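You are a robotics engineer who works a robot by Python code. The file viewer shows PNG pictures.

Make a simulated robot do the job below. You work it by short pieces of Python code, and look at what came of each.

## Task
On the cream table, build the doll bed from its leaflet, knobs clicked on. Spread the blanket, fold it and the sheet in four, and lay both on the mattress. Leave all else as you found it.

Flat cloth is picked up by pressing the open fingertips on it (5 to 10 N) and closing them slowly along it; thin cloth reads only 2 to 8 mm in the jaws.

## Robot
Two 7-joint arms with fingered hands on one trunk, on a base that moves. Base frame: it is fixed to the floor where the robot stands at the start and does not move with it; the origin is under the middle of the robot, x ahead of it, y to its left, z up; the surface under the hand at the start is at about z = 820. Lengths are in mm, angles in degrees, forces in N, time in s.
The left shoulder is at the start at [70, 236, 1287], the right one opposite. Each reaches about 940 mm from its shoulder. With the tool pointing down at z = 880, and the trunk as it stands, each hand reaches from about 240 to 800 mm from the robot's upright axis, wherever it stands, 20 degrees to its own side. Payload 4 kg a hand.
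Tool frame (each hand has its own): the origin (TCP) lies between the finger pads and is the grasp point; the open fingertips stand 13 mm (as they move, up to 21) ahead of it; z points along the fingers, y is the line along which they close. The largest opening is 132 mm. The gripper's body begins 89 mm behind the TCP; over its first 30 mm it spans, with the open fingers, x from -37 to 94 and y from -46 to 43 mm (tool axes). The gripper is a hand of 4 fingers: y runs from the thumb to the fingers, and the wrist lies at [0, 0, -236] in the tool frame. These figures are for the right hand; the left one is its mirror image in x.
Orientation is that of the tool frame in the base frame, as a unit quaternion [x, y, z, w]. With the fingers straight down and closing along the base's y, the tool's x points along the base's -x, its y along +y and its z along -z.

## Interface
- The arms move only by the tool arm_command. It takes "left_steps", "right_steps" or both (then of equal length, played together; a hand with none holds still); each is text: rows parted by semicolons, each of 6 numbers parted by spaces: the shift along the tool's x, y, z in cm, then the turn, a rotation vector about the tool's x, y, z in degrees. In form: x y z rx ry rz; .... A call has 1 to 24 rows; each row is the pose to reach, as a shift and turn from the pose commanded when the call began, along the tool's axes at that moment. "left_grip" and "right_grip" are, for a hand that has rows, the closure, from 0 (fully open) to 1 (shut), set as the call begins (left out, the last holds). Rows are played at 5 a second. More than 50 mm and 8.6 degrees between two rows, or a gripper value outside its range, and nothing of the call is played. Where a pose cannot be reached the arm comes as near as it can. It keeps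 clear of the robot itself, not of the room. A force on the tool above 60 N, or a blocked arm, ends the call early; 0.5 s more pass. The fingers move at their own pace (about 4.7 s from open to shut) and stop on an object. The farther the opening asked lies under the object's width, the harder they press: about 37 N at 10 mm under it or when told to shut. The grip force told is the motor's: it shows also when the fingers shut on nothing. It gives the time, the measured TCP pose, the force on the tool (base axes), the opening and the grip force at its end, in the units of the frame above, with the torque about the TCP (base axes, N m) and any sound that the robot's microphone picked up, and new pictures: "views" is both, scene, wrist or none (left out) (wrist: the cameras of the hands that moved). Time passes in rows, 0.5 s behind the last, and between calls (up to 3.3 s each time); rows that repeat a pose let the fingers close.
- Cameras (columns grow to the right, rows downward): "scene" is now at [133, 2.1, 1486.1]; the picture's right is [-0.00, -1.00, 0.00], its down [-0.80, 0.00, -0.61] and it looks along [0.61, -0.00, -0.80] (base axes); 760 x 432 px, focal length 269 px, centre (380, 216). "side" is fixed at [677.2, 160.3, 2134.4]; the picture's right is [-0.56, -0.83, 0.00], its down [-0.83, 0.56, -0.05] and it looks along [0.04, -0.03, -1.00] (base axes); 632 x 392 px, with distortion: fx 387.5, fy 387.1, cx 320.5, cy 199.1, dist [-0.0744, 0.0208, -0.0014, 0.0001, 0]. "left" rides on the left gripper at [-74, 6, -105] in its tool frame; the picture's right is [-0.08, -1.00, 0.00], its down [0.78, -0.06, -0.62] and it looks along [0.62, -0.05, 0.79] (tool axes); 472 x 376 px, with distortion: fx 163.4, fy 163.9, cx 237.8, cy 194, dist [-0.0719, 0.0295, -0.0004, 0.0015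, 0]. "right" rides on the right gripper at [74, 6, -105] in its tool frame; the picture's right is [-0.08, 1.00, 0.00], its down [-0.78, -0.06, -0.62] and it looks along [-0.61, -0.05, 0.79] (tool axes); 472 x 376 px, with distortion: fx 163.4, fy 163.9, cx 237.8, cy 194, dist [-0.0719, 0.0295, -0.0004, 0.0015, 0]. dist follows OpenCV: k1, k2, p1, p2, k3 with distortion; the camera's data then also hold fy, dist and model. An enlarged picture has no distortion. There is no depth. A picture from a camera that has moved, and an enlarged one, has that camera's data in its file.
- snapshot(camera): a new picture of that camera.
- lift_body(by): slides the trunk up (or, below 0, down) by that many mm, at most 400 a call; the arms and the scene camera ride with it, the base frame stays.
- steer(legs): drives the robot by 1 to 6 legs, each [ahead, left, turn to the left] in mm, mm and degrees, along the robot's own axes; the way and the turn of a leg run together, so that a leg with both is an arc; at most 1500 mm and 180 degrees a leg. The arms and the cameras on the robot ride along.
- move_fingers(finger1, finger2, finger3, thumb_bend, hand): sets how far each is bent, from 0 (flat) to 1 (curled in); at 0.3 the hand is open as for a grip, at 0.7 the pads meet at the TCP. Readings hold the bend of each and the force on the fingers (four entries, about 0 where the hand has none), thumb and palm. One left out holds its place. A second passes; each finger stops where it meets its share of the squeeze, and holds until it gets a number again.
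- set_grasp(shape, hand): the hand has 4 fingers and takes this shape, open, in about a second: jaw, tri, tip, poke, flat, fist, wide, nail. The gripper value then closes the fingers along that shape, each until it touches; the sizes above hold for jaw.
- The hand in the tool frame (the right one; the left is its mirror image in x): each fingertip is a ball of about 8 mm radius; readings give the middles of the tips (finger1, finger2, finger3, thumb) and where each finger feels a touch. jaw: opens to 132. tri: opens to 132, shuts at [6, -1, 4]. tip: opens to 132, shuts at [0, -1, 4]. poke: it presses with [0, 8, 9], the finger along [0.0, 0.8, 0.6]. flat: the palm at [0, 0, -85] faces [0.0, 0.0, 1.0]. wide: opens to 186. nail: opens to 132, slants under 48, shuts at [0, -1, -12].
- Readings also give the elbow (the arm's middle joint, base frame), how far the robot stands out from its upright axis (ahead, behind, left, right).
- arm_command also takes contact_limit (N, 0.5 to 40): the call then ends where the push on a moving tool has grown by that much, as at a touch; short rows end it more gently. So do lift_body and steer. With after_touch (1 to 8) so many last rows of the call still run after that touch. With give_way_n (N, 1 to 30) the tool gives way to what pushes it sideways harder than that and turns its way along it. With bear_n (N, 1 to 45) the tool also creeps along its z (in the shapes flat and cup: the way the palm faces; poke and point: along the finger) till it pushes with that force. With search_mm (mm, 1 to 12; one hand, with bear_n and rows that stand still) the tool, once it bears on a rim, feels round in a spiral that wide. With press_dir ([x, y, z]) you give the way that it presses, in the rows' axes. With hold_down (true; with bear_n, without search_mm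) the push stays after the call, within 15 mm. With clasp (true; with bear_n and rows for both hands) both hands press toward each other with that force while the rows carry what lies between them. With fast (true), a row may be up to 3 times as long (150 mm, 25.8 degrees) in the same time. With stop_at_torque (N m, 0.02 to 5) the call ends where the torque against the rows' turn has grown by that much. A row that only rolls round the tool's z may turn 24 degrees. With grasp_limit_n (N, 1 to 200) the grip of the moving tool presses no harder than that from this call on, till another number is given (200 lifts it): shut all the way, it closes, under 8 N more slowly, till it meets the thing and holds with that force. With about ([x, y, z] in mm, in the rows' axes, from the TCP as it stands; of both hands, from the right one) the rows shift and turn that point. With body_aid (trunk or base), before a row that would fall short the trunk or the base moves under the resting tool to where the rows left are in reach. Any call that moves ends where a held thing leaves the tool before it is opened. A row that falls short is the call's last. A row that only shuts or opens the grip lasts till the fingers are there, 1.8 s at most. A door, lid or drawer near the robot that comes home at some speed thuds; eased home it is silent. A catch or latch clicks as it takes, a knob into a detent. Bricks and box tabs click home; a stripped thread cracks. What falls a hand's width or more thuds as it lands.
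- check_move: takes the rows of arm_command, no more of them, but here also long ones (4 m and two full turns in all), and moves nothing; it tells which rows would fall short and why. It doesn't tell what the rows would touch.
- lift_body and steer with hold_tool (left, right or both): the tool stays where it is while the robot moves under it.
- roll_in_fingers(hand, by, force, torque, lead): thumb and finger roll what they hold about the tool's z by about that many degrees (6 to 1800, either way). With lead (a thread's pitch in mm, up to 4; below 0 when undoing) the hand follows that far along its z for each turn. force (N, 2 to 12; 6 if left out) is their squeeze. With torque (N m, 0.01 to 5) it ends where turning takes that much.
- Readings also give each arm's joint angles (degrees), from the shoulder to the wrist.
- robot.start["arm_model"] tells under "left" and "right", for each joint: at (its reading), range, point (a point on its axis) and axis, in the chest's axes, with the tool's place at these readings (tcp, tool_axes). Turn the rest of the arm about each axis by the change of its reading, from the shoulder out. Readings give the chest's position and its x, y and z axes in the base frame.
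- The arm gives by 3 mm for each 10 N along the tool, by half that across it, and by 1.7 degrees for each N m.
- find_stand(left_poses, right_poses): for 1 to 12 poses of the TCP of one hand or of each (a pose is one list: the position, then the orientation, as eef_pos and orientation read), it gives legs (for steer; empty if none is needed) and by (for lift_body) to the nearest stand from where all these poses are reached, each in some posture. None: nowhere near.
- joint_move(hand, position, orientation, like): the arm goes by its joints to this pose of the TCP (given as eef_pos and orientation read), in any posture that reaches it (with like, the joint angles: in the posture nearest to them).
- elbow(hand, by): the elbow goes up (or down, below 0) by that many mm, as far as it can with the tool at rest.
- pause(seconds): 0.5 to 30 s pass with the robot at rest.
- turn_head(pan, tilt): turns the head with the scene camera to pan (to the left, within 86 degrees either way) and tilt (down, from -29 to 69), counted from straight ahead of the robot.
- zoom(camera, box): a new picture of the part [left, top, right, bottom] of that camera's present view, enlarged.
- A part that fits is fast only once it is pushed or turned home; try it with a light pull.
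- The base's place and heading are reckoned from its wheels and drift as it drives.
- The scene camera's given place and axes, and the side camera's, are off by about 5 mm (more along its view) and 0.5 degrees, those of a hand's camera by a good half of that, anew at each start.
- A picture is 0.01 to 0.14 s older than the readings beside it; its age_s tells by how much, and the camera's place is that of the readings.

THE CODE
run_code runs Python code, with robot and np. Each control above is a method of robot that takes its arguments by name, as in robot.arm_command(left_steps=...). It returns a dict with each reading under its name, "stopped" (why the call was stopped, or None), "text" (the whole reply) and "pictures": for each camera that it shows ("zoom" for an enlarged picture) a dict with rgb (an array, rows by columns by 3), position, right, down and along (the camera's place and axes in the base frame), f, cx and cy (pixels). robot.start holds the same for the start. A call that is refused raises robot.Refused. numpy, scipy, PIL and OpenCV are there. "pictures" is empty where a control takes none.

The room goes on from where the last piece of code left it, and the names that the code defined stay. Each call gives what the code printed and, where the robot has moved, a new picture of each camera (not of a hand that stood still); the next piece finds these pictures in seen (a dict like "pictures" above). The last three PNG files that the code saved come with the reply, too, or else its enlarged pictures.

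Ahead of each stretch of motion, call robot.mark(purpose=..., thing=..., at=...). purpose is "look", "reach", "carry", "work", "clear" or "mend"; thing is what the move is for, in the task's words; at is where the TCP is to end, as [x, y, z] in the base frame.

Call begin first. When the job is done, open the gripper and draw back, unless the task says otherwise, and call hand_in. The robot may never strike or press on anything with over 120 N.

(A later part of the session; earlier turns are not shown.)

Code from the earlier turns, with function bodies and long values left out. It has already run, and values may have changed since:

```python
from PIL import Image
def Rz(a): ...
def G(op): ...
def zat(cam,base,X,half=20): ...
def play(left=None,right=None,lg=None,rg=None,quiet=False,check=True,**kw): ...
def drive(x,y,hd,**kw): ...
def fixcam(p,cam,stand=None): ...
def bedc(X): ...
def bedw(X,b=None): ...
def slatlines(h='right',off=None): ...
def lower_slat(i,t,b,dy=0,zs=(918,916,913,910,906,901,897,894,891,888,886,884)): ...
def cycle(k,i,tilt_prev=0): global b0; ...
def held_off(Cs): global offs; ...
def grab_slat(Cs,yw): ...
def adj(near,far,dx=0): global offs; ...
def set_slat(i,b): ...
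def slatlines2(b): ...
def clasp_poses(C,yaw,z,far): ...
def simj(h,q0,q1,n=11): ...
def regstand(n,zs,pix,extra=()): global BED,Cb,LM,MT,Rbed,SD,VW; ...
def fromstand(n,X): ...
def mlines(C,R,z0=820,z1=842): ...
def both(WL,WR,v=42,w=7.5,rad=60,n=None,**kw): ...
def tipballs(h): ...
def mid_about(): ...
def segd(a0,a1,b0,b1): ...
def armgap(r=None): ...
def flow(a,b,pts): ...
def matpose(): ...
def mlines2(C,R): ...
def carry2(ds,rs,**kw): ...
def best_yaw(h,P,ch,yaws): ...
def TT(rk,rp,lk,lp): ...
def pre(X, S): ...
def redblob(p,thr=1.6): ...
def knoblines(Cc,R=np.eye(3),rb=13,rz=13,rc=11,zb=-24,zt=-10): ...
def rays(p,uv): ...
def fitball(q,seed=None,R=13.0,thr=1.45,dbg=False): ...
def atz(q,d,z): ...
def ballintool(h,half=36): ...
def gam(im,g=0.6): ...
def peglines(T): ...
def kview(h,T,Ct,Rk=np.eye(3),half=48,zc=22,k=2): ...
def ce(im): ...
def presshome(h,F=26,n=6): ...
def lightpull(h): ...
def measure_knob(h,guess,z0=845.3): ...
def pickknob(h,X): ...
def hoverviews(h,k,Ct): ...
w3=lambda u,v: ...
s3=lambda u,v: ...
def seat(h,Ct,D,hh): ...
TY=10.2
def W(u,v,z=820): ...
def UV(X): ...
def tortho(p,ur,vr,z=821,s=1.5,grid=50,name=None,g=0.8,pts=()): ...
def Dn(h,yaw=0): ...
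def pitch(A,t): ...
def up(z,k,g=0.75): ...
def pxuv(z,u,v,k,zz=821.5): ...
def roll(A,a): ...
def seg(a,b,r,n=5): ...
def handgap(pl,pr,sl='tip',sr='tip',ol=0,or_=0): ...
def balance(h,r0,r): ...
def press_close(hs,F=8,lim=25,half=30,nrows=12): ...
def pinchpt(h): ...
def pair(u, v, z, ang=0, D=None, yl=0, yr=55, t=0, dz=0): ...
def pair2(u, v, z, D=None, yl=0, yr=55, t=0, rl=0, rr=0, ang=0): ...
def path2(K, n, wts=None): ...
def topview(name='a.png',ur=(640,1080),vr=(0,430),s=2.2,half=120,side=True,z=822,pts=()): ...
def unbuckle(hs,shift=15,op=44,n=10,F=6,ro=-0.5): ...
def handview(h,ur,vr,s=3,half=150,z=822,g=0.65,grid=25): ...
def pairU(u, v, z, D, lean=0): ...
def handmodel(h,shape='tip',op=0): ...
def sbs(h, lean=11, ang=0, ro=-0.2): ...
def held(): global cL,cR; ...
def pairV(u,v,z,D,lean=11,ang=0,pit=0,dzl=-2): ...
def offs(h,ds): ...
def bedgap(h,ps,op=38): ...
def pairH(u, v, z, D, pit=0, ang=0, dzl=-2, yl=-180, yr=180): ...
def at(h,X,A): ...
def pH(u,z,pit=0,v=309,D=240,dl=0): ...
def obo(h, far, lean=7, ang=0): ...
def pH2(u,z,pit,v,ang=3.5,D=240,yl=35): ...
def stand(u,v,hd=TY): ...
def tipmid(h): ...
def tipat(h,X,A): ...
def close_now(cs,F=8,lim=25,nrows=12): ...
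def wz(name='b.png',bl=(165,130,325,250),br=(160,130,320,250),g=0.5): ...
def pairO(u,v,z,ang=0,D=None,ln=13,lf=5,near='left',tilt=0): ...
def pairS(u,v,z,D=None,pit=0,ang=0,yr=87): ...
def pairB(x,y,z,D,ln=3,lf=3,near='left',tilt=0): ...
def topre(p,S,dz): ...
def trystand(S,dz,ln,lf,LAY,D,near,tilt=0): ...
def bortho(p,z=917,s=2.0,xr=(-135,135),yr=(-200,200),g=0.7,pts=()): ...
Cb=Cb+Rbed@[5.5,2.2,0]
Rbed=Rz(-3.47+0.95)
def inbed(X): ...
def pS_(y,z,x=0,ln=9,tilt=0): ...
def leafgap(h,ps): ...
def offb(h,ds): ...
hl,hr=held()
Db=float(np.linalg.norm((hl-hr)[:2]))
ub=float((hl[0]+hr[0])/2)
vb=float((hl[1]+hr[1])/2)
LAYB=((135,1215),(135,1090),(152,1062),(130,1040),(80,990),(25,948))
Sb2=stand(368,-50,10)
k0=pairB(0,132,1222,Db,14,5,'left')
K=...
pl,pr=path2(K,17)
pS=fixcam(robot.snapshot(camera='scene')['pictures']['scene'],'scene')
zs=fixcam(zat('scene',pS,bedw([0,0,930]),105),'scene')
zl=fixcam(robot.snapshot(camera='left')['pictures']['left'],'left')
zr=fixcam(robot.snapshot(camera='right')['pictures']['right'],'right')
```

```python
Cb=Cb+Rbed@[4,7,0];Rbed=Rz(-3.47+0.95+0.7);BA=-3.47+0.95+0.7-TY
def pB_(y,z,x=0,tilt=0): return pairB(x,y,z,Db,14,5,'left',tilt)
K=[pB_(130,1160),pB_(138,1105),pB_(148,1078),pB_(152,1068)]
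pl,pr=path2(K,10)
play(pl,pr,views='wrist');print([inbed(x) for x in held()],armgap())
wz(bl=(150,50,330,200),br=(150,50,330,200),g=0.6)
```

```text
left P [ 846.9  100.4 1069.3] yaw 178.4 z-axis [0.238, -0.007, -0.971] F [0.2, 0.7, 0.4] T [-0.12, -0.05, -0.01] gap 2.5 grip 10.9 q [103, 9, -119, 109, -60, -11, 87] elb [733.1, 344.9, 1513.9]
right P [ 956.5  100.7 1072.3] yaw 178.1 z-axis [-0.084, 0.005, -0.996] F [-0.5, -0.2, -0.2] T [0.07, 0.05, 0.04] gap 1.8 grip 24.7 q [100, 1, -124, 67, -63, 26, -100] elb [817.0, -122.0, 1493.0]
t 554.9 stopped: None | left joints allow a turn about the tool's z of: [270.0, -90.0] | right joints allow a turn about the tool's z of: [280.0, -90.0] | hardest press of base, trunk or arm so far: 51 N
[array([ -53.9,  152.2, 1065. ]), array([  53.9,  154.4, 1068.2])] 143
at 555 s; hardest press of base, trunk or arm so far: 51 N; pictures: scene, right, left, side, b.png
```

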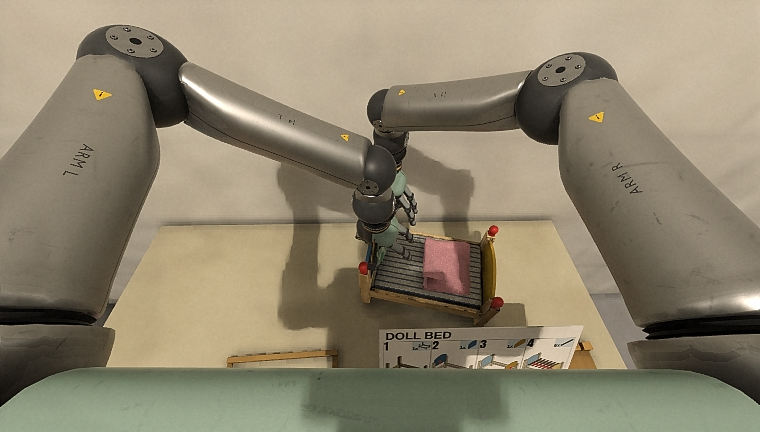

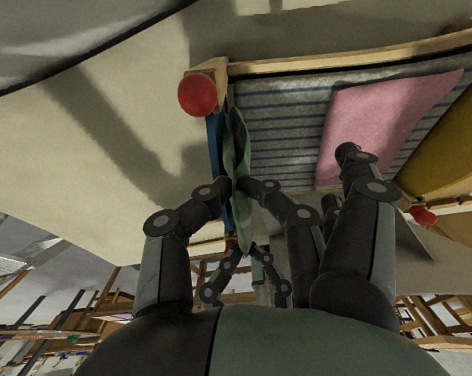

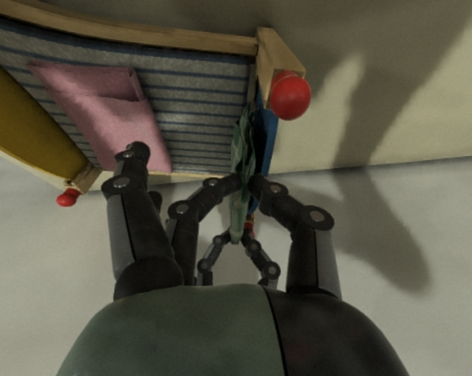

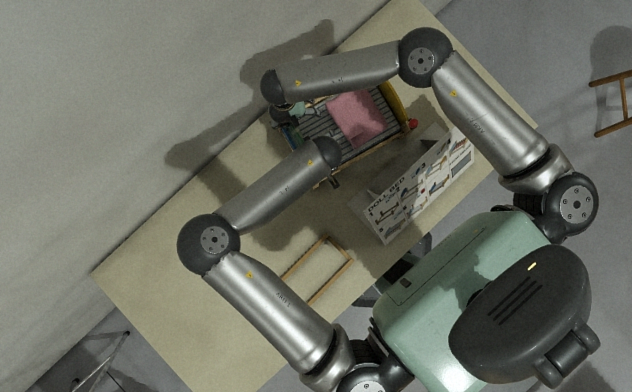

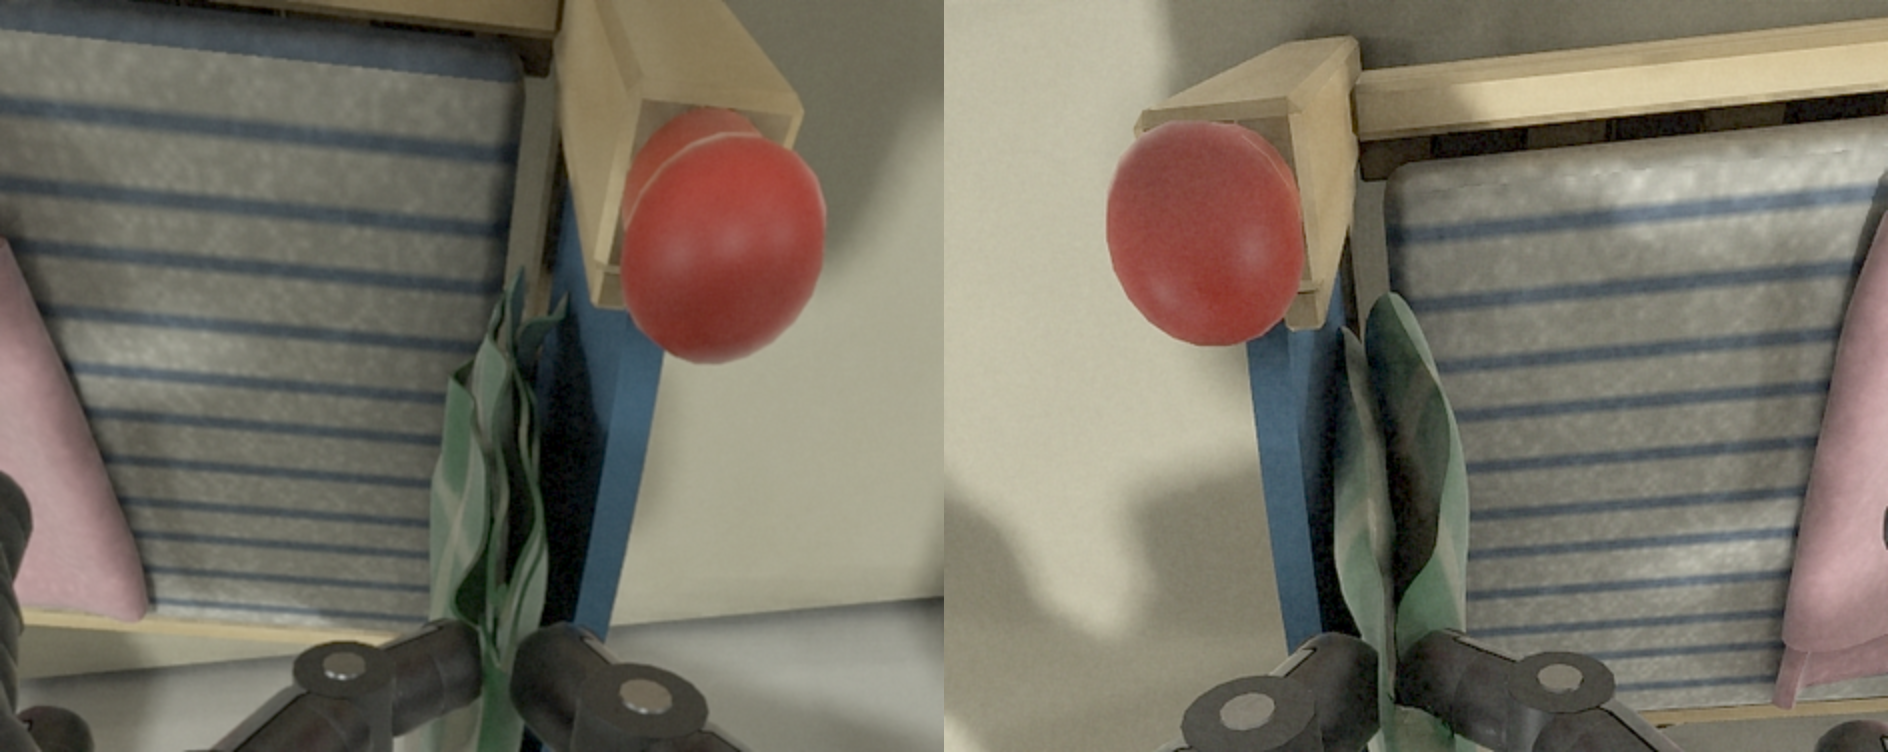

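```python
import inspect
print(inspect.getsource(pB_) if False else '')
try:
    print(held())
except Exception as e: print('held',e)
K=[pB_(y,z,tilt=t) for y,z,t in ((147,1054,0),(125,1034,0),(85,996,-1),(48,963,-2),(30,951,-3),(24,949,-3))]
pl,pr=path2(K,15)
for a,b in zip(pl,pr):
    print(np.round(a[0],1), np.round(b[0],1))
print(armgap())
wz('w0',[100,60,400,376],[72,60,372,376],1.0)
```

```text
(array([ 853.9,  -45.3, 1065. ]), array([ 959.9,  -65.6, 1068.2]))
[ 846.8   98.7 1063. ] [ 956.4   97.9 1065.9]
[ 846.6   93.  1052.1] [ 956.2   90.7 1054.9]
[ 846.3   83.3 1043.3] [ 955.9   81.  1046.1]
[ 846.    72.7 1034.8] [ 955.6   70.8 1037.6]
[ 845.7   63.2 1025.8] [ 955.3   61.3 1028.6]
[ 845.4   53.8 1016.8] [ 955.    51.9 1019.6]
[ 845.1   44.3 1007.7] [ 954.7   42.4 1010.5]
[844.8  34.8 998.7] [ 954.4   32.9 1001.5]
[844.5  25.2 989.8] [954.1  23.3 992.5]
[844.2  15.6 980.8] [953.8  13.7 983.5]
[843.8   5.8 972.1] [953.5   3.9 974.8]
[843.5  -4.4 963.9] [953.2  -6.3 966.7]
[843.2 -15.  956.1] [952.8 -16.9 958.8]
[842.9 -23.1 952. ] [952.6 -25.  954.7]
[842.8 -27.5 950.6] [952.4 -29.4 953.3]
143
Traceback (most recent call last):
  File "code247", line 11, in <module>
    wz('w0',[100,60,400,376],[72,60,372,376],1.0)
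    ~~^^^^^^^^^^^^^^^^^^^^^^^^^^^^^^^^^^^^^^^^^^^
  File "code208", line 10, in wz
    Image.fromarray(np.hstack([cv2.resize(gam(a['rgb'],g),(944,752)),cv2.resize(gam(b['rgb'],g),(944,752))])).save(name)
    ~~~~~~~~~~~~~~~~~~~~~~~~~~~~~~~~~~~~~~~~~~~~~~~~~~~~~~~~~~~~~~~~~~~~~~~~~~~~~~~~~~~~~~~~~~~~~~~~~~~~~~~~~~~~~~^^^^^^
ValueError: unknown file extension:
at 555 s; hardest press of base, trunk or arm so far: 51 N; pictures: 1060_zoom.png, 1061_zoom.png
```

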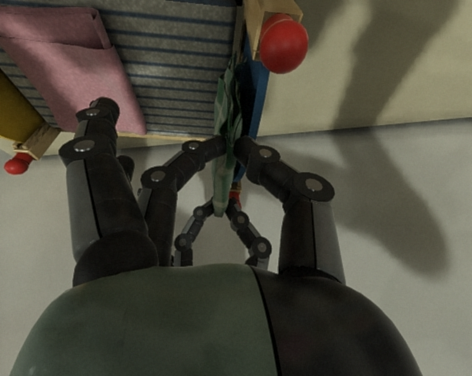

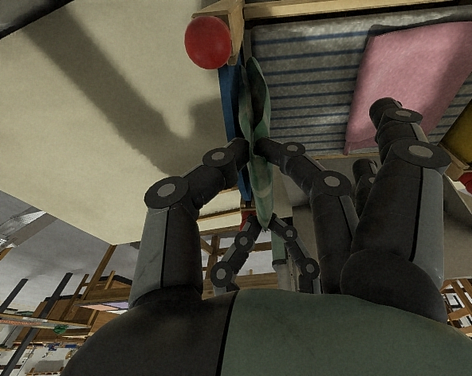

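```python
robot.mark(purpose='carry',thing='folded blanket',at=[float(x) for x in W(*pl[-1][0])] if False else [float(x) for x in np.round(held()[0]+np.array([0,-125,-115]))])
r=play(pl,pr,views='wrist')
print(held())
wz('w1.png',[60,0,420,290],[52,0,412,290],1.0)
```

```text
left P [842.5 -26.8 949.4] yaw 178.7 z-axis [0.247, -0.055, -0.967] F [0.0, 0.9, 0.5] T [-0.15, -0.04, -0.03] gap 2.5 grip 11.1 q [84, -10, -120, 85, -56, -18, 83] elb [743.1, 234.1, 1397.9]
right P [952.4 -30.2 953.6] yaw 178.1 z-axis [-0.091, -0.051, -0.995] F [-0.3, 0.0, 0.0] T [0.04, 0.06, 0.03] gap 1.8 grip 25.1 q [88, 14, -125, 71, -60, 13, -109] elb [828.0, -205.1, 1420.9]
t 559.3 stopped: None | left joints allow a turn about the tool's z of: [270.0, -120.0] | right joints allow a turn about the tool's z of: [300.0, -70.0] | hardest press of base, trunk or arm so far: 51 N
(array([ 827.1, -169.9,  944.8]), array([ 932.6, -193.9,  949.3]))
at 561 s; hardest press of base, trunk or arm so far: 51 N; pictures: scene, right, left, side, w1.png
```

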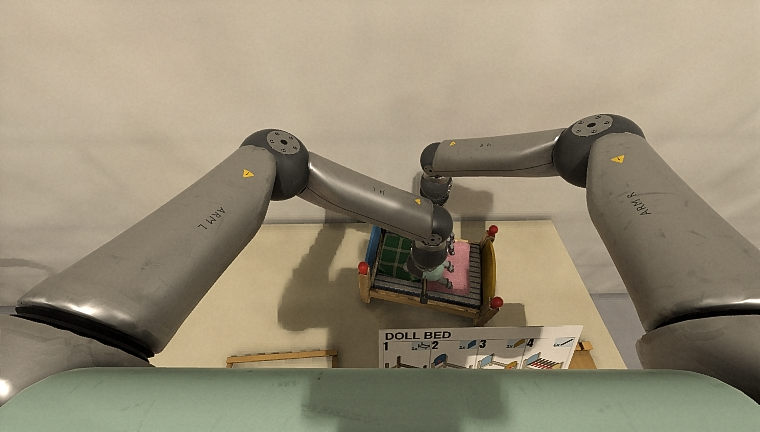

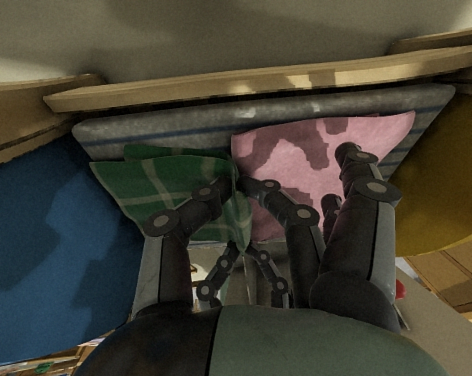

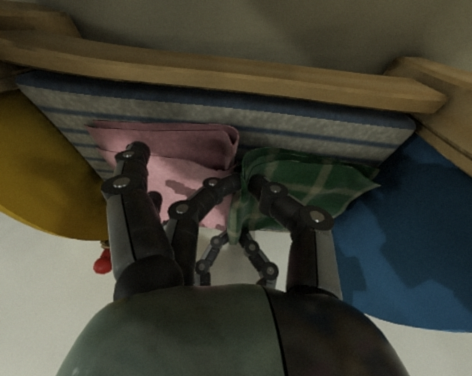

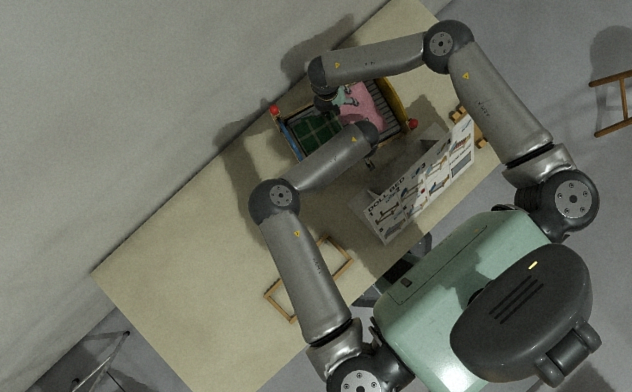

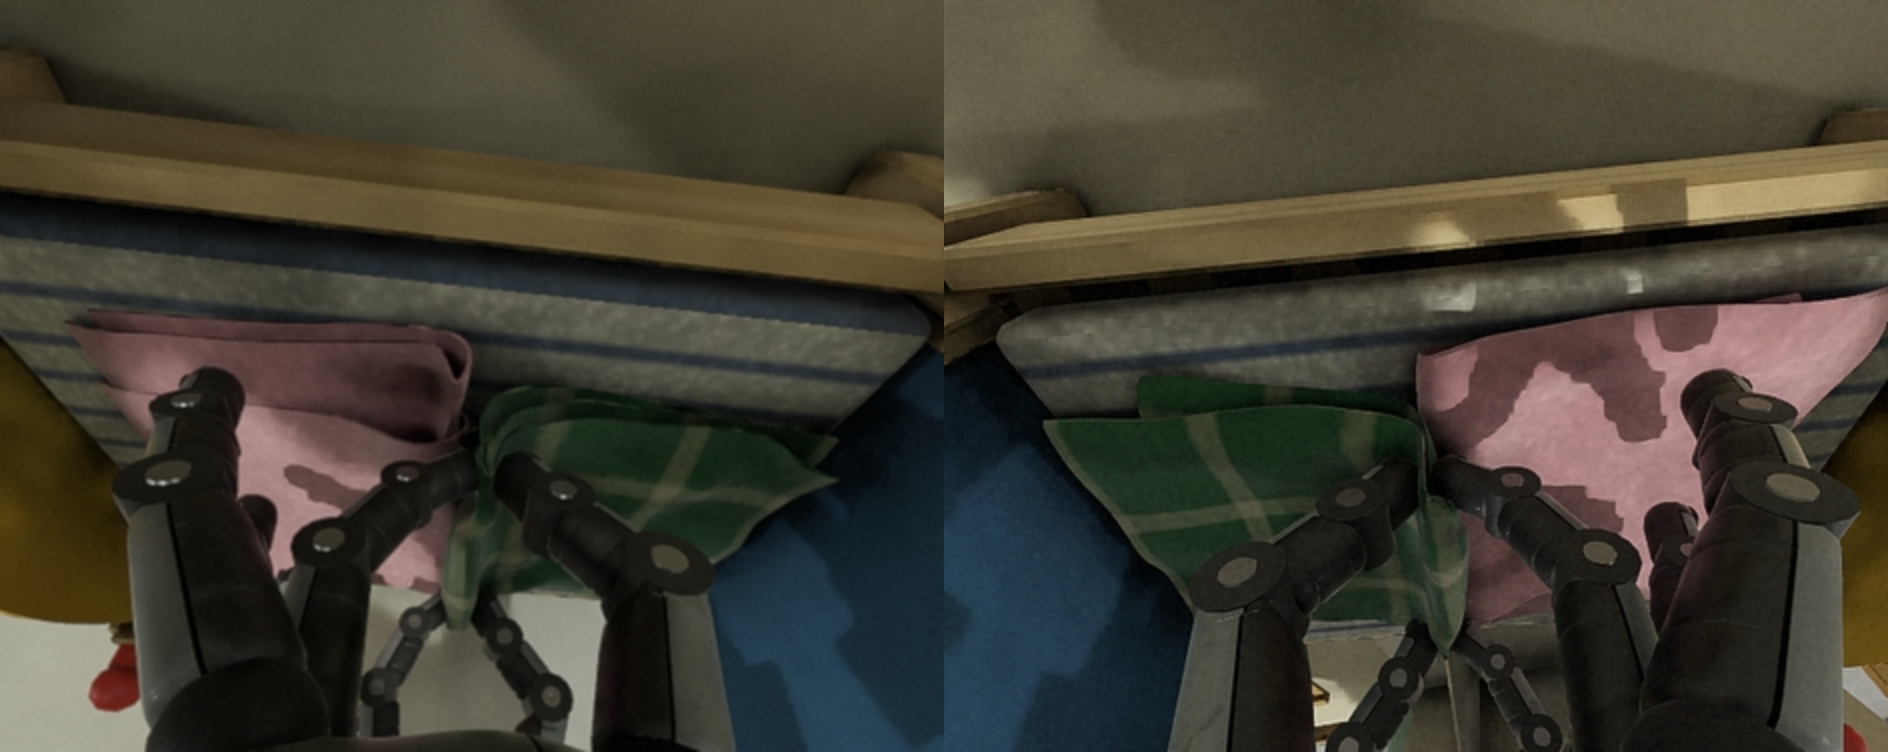

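```python
wz('w2.png',[230,120,400,256],[75,115,245,251],0.7)
a=robot.zoom(camera='scene',box=[360,215,470,300])
b=robot.zoom(camera='side',box=[270,95,360,175])
Image.fromarray(gam(a['pictures']['zoom']['rgb'],0.7)).save('s1.png')
Image.fromarray(gam(b['pictures']['zoom']['rgb'],0.7)).save('s2.png')
```

```text
at 562 s; hardest press of base, trunk or arm so far: 51 N; pictures: w2.png, s1.png, s2.png
```

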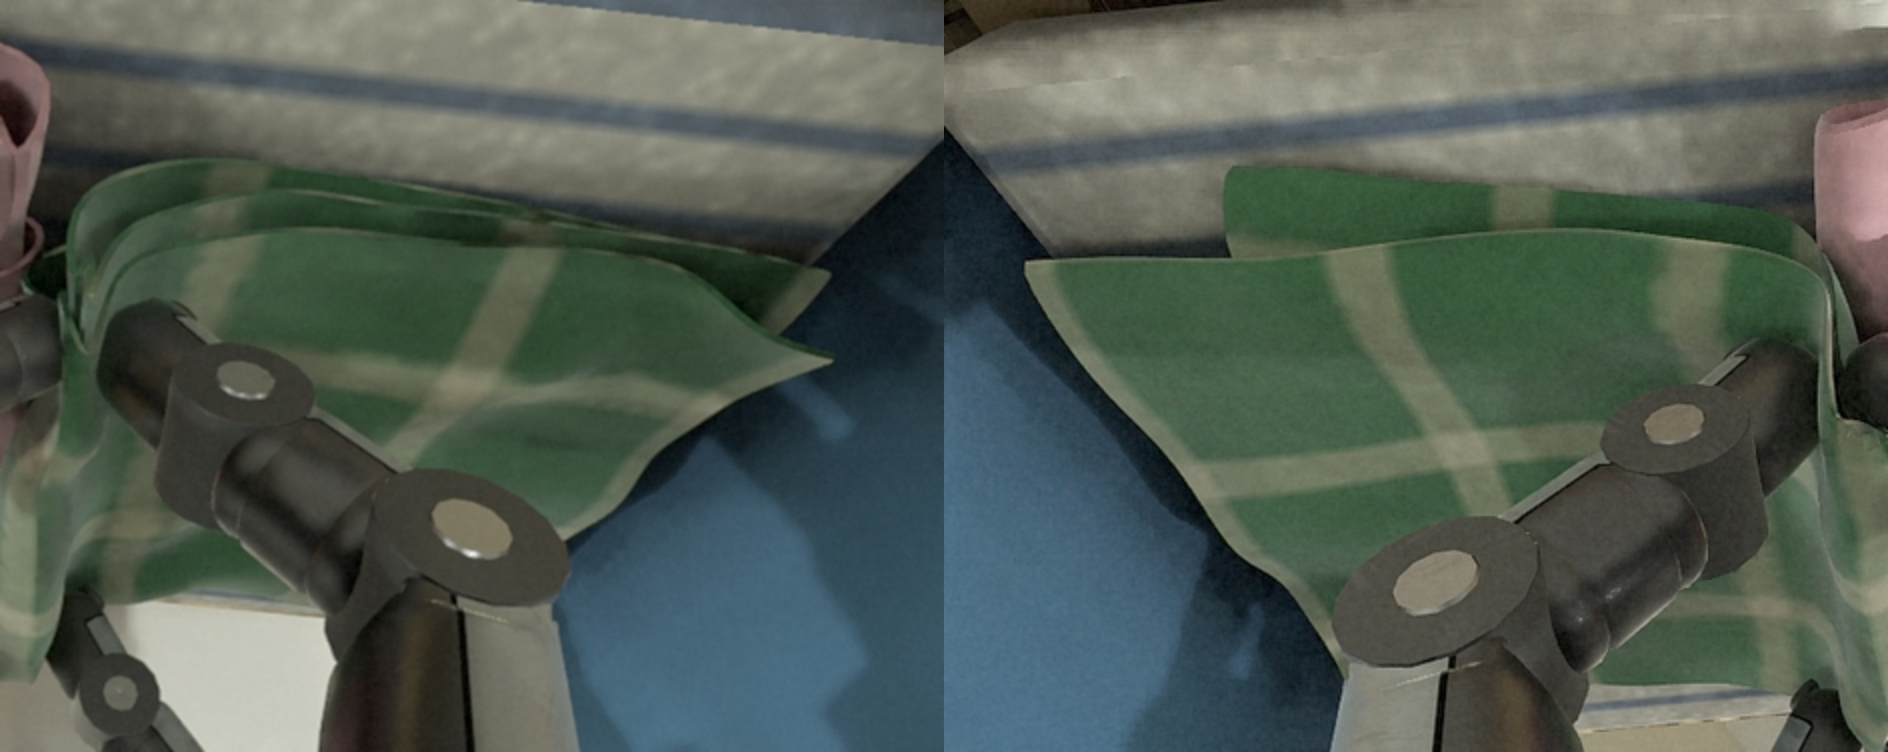

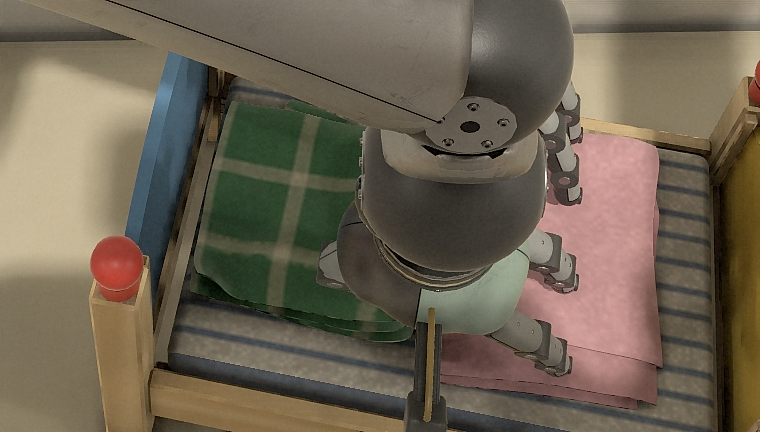

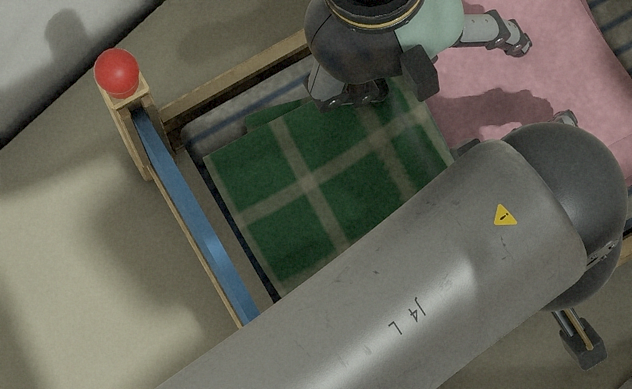

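```python
a=robot.zoom(camera='right',box=[105,130,165,178])
b=robot.zoom(camera='side',box=[292,112,322,134])
c=robot.zoom(camera='scene',box=[385,225,420,247])
Image.fromarray(gam(a['pictures']['zoom']['rgb'],0.6)).resize((944,752),Image.BICUBIC).save('s0.png')
Image.fromarray(gam(b['pictures']['zoom']['rgb'],0.6)).save('s1.png')
Image.fromarray(gam(c['pictures']['zoom']['rgb'],0.6)).save('s2.png')
import os,glob
print(os.getcwd()); print(sorted(glob.glob('*.png'),key=os.path.getmtime)[-40:])
```

```text
/workdir/runs/start0
['c.png', 'a.png', 'b.png', 'w1.png', 'w2.png', 's0.png', 's1.png', 's2.png']
at 562 s; hardest press of base, trunk or arm so far: 51 N; pictures: s0.png, s1.png, s2.png
```

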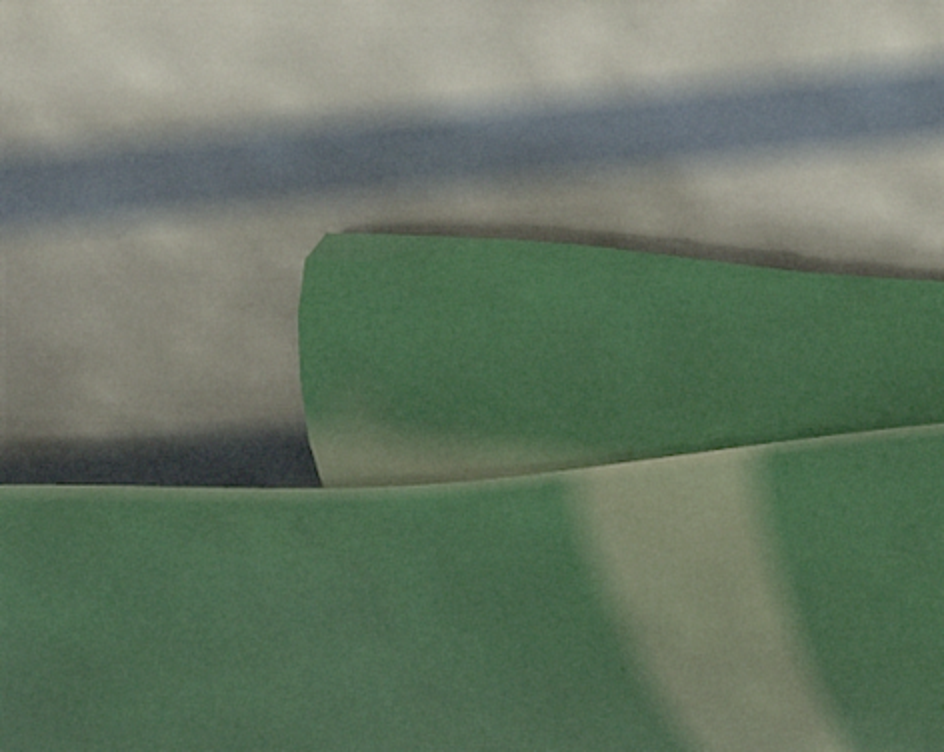

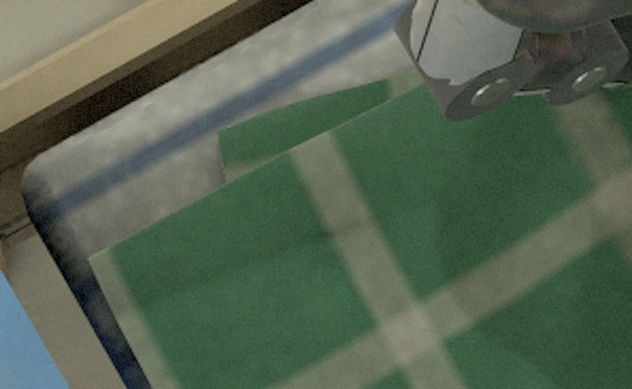

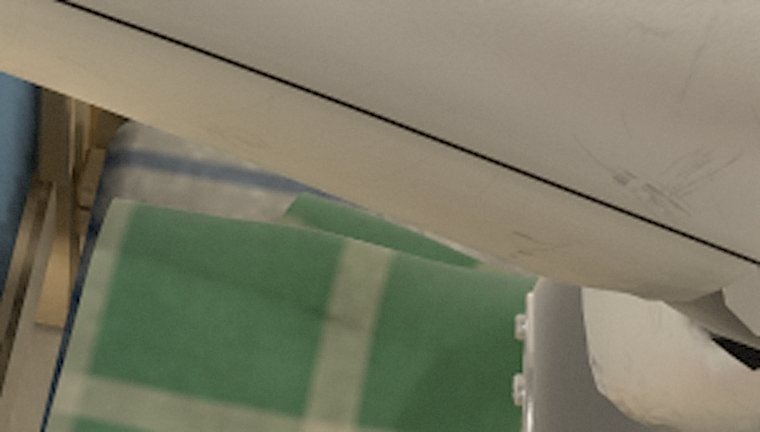

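```python
import dis
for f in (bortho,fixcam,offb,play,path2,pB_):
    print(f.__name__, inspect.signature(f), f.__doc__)
ps=robot.zoom(camera='side',box=[270,85,380,175])['pictures']['zoom']
try:
    im=bortho(fixcam(ps,'side',0),922,3)
    print(type(im))
    (Image.fromarray(im) if isinstance(im,np.ndarray) else im).save('s1.png')
except Exception as e: print(e)
pr_=robot.zoom(camera='right',box=[60,60,330,270])['pictures']['zoom']
im=bortho(pr_,921,3)
(Image.fromarray(im) if isinstance(im,np.ndarray) else im).save('s2.png')
```

```text
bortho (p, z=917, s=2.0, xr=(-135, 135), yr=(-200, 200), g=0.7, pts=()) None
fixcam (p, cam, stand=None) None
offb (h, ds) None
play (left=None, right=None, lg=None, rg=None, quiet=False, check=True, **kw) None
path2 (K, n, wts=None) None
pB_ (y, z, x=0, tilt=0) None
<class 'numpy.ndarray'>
at 562 s; hardest press of base, trunk or arm so far: 51 N; pictures: s1.png, s2.png
```

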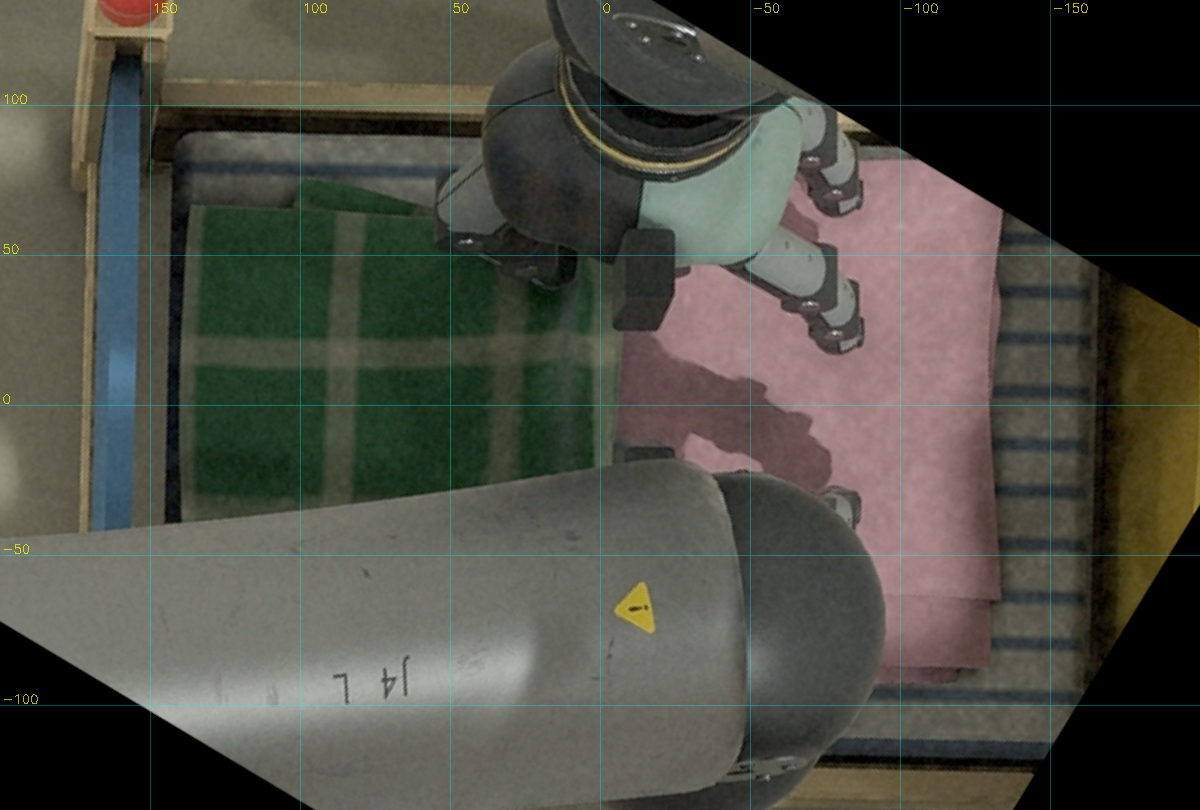

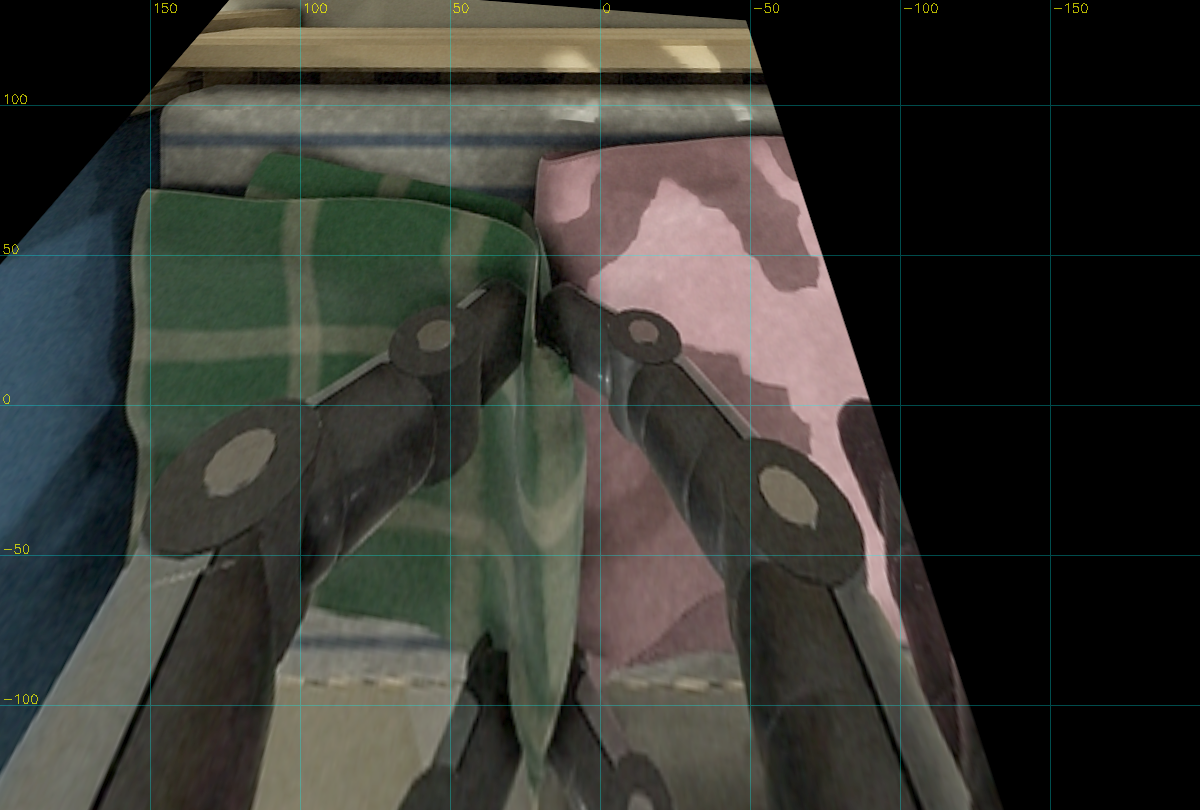

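```python
K=[pB_(y,z,tilt=t) for y,z,t in ((24,949,-3),(15,950,-3),(6,950,-3))]
pl,pr=path2(K,4)
robot.mark(purpose='carry',thing='folded blanket',at=[float(x) for x in np.round(held()[0]+np.array([-3,-18,1]))])
r=play(pl,pr,views='wrist')
wz('w1.png',[200,100,400,260],[75,100,275,260],0.7)
pr_=robot.zoom(camera='right',box=[60,60,330,270])['pictures']['zoom']
Image.fromarray(bortho(pr_,921,3)).save('s2.png')
pl_=robot.zoom(camera='left',box=[140,60,410,270])['pictures']['zoom']
Image.fromarray(bortho(pl_,921,3)).save('s1.png')
```

```text
left P [841.5 -45.1 952.5] yaw 179.0 z-axis [0.239, -0.062, -0.969] F [-0.2, 1.1, 0.5] T [-0.16, -0.05, -0.04] gap 2.5 grip 11.2 q [83, -12, -119, 82, -57, -17, 83] elb [741.9, 221.0, 1396.0]
right P [951.1 -46.9 954.6] yaw 177.8 z-axis [-0.093, -0.048, -0.995] F [-0.3, 0.3, 0.0] T [0.0, 0.02, 0.04] gap 1.8 grip 25.2 q [88, 17, -125, 73, -60, 12, -110] elb [827.9, -221.0, 1423.9]
t 563.1 stopped: None | left joints allow a turn about the tool's z of: [270.0, -120.0] | right joints allow a turn about the tool's z of: [300.0, -70.0] | hardest press of base, trunk or arm so far: 51 N
at 563 s; hardest press of base, trunk or arm so far: 51 N; pictures: scene, right, left, side, w1.png, s2.png, s1.png
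```

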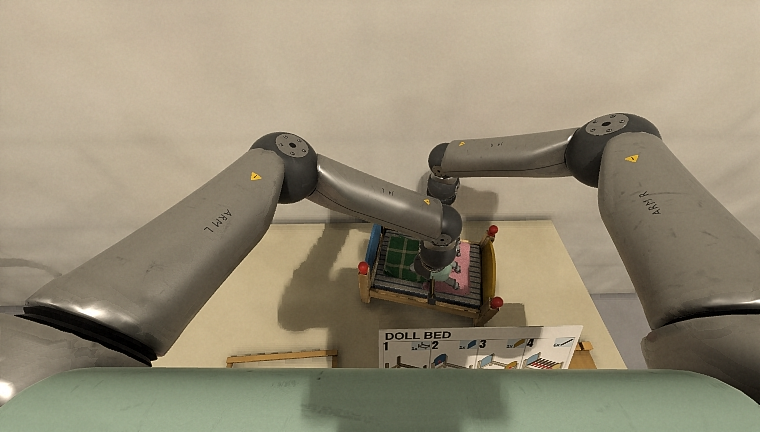

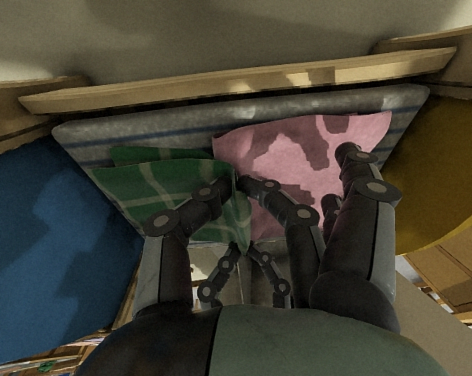

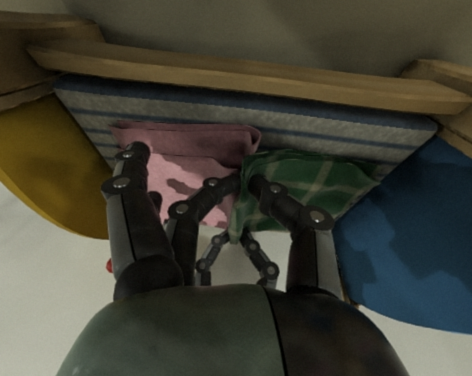

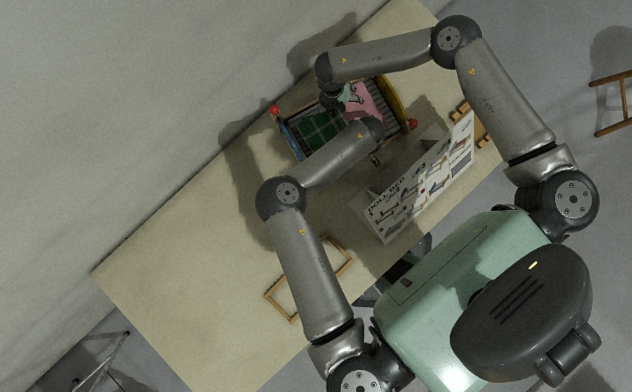

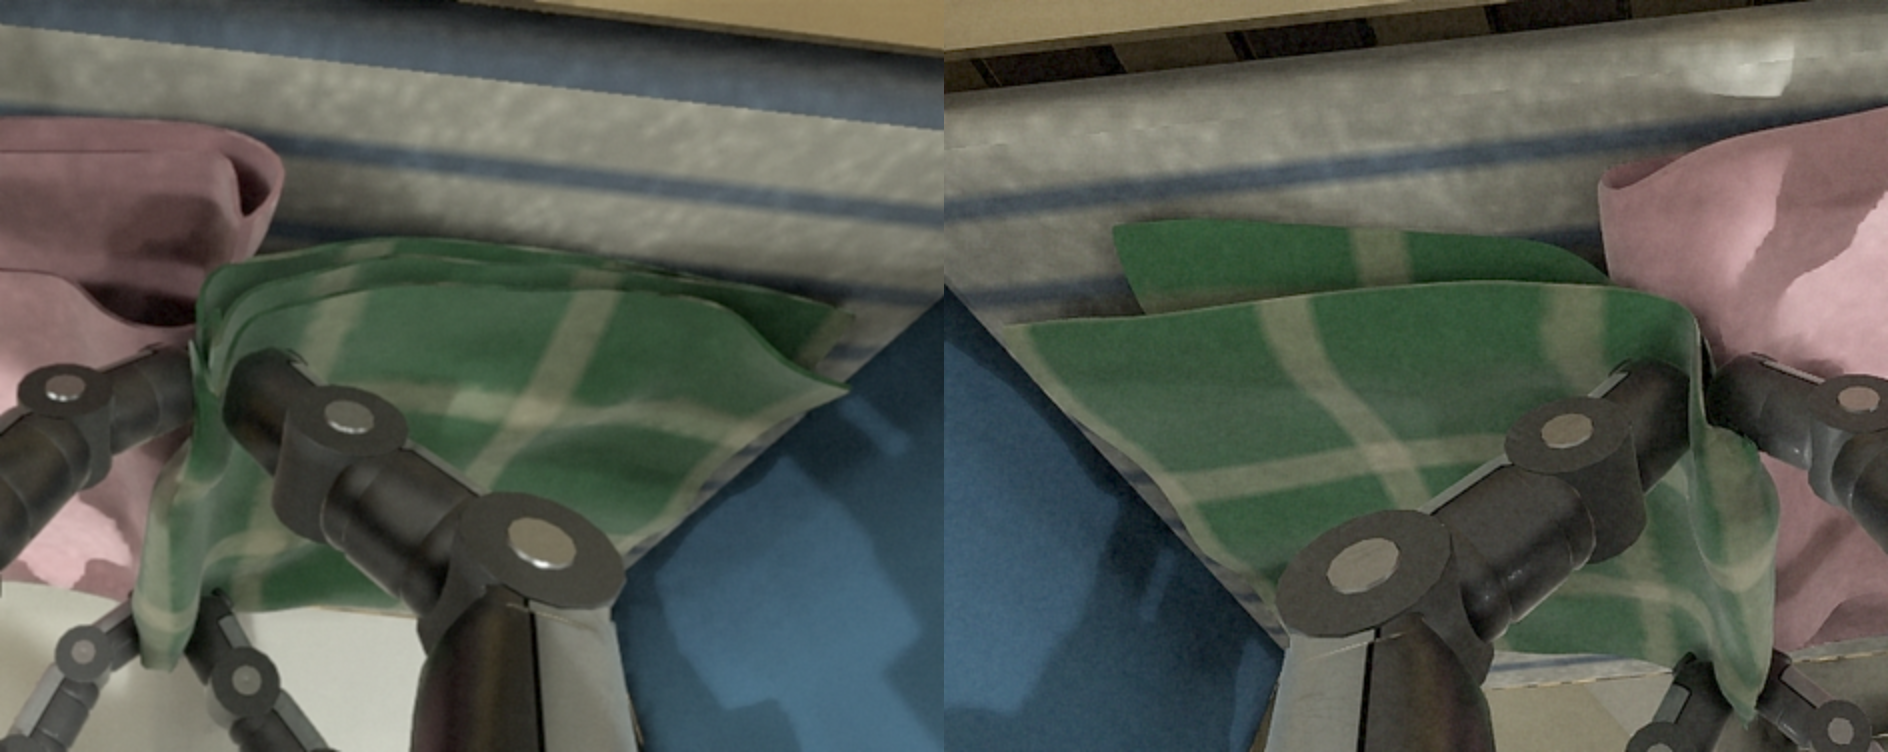

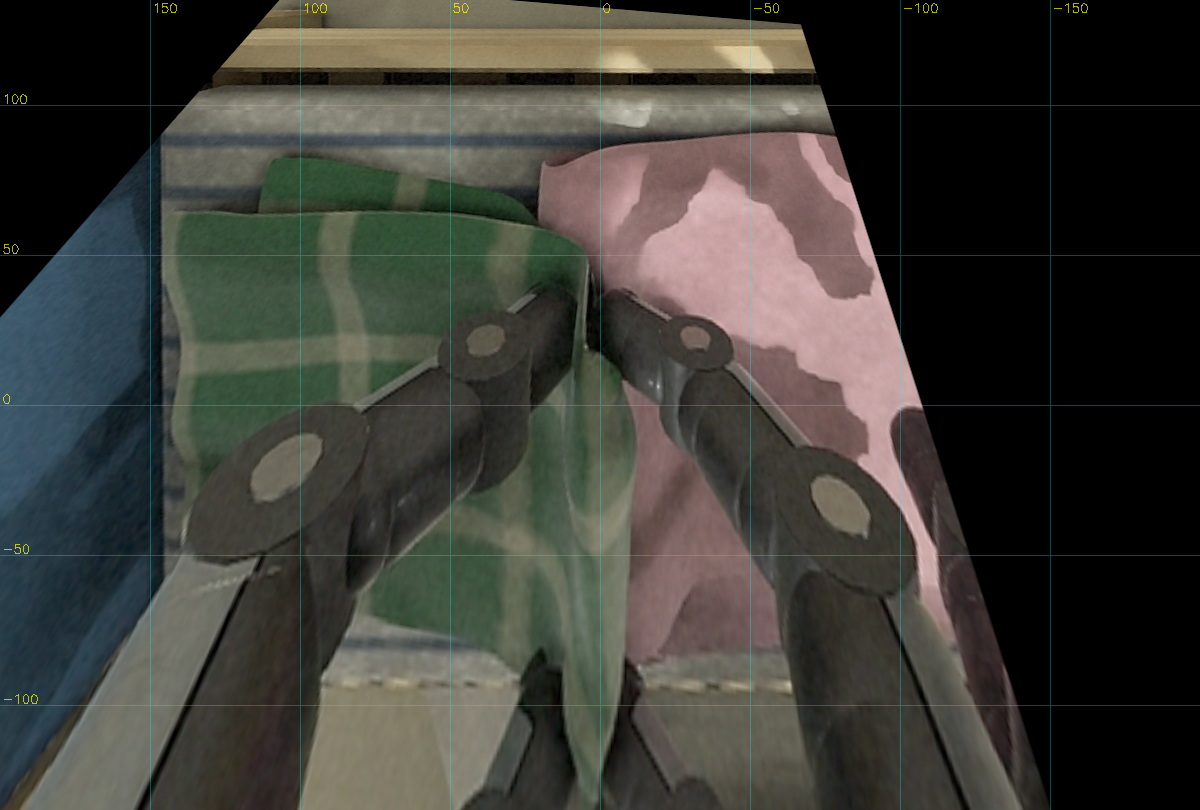

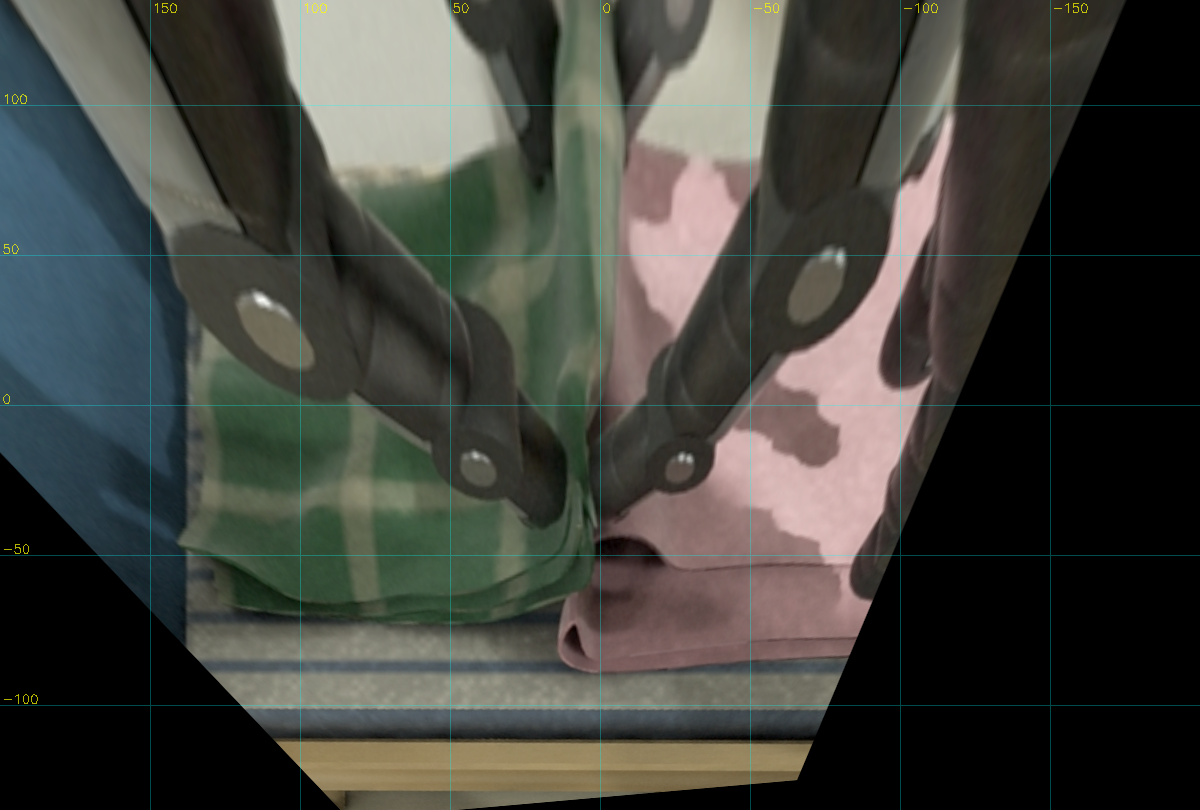

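```python
ds=[(0,-1,.5),(0,-2,1),(0,-3.5,3),(0,-5,8),(0,-5,20),(0,-3,45),(0,0,80),(0,0,120),(0,0,155),(0,0,180)]
robot.mark(purpose='clear',thing='folded blanket',at=[float(x) for x in np.round(held()[0]+np.array([0,0,180]))])
r=play(offb('left',ds),offb('right',ds),lg=G(44),rg=G(44),views='wrist')
wz('w1.png',[120,20,360,212],[112,20,352,212],0.7)
ps=robot.zoom(camera='scene',box=[345,205,515,330])['pictures']['zoom']
Image.fromarray(gam(ps['rgb'],0.7)).save('s1.png')
ps=robot.zoom(camera='side',box=[260,65,430,185])['pictures']['zoom']
Image.fromarray(gam(ps['rgb'],0.7)).save('s2.png')
```

```text
left P [ 843.1  -45.4 1132.3] yaw 179.0 z-axis [0.238, -0.06, -0.97] F [-0.6, 0.7, -0.4] T [-0.13, -0.09, -0.02] gap 43.7 grip 0.0 q [101, -7, -103, 96, -72, -5, 92] elb [742.9, 245.9, 1510.2]
right P [ 950.9  -46.7 1134.3] yaw 177.8 z-axis [-0.093, -0.048, -0.995] F [0.0, -0.1, -0.2] T [0.05, 0.02, 0.03] gap 45.3 grip 0.1 q [108, 23, -120, 88, -72, 21, -106] elb [815.0, -255.1, 1538.0]
t 565.6 stopped: None | left joints allow a turn about the tool's z of: [190.0, -80.0] | right joints allow a turn about the tool's z of: [280.0, -80.0] | hardest press of base, trunk or arm so far: 51 N
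at 566 s; hardest press of base, trunk or arm so far: 51 N; pictures: scene, right, left, side, w1.png, s1.png, s2.png
```

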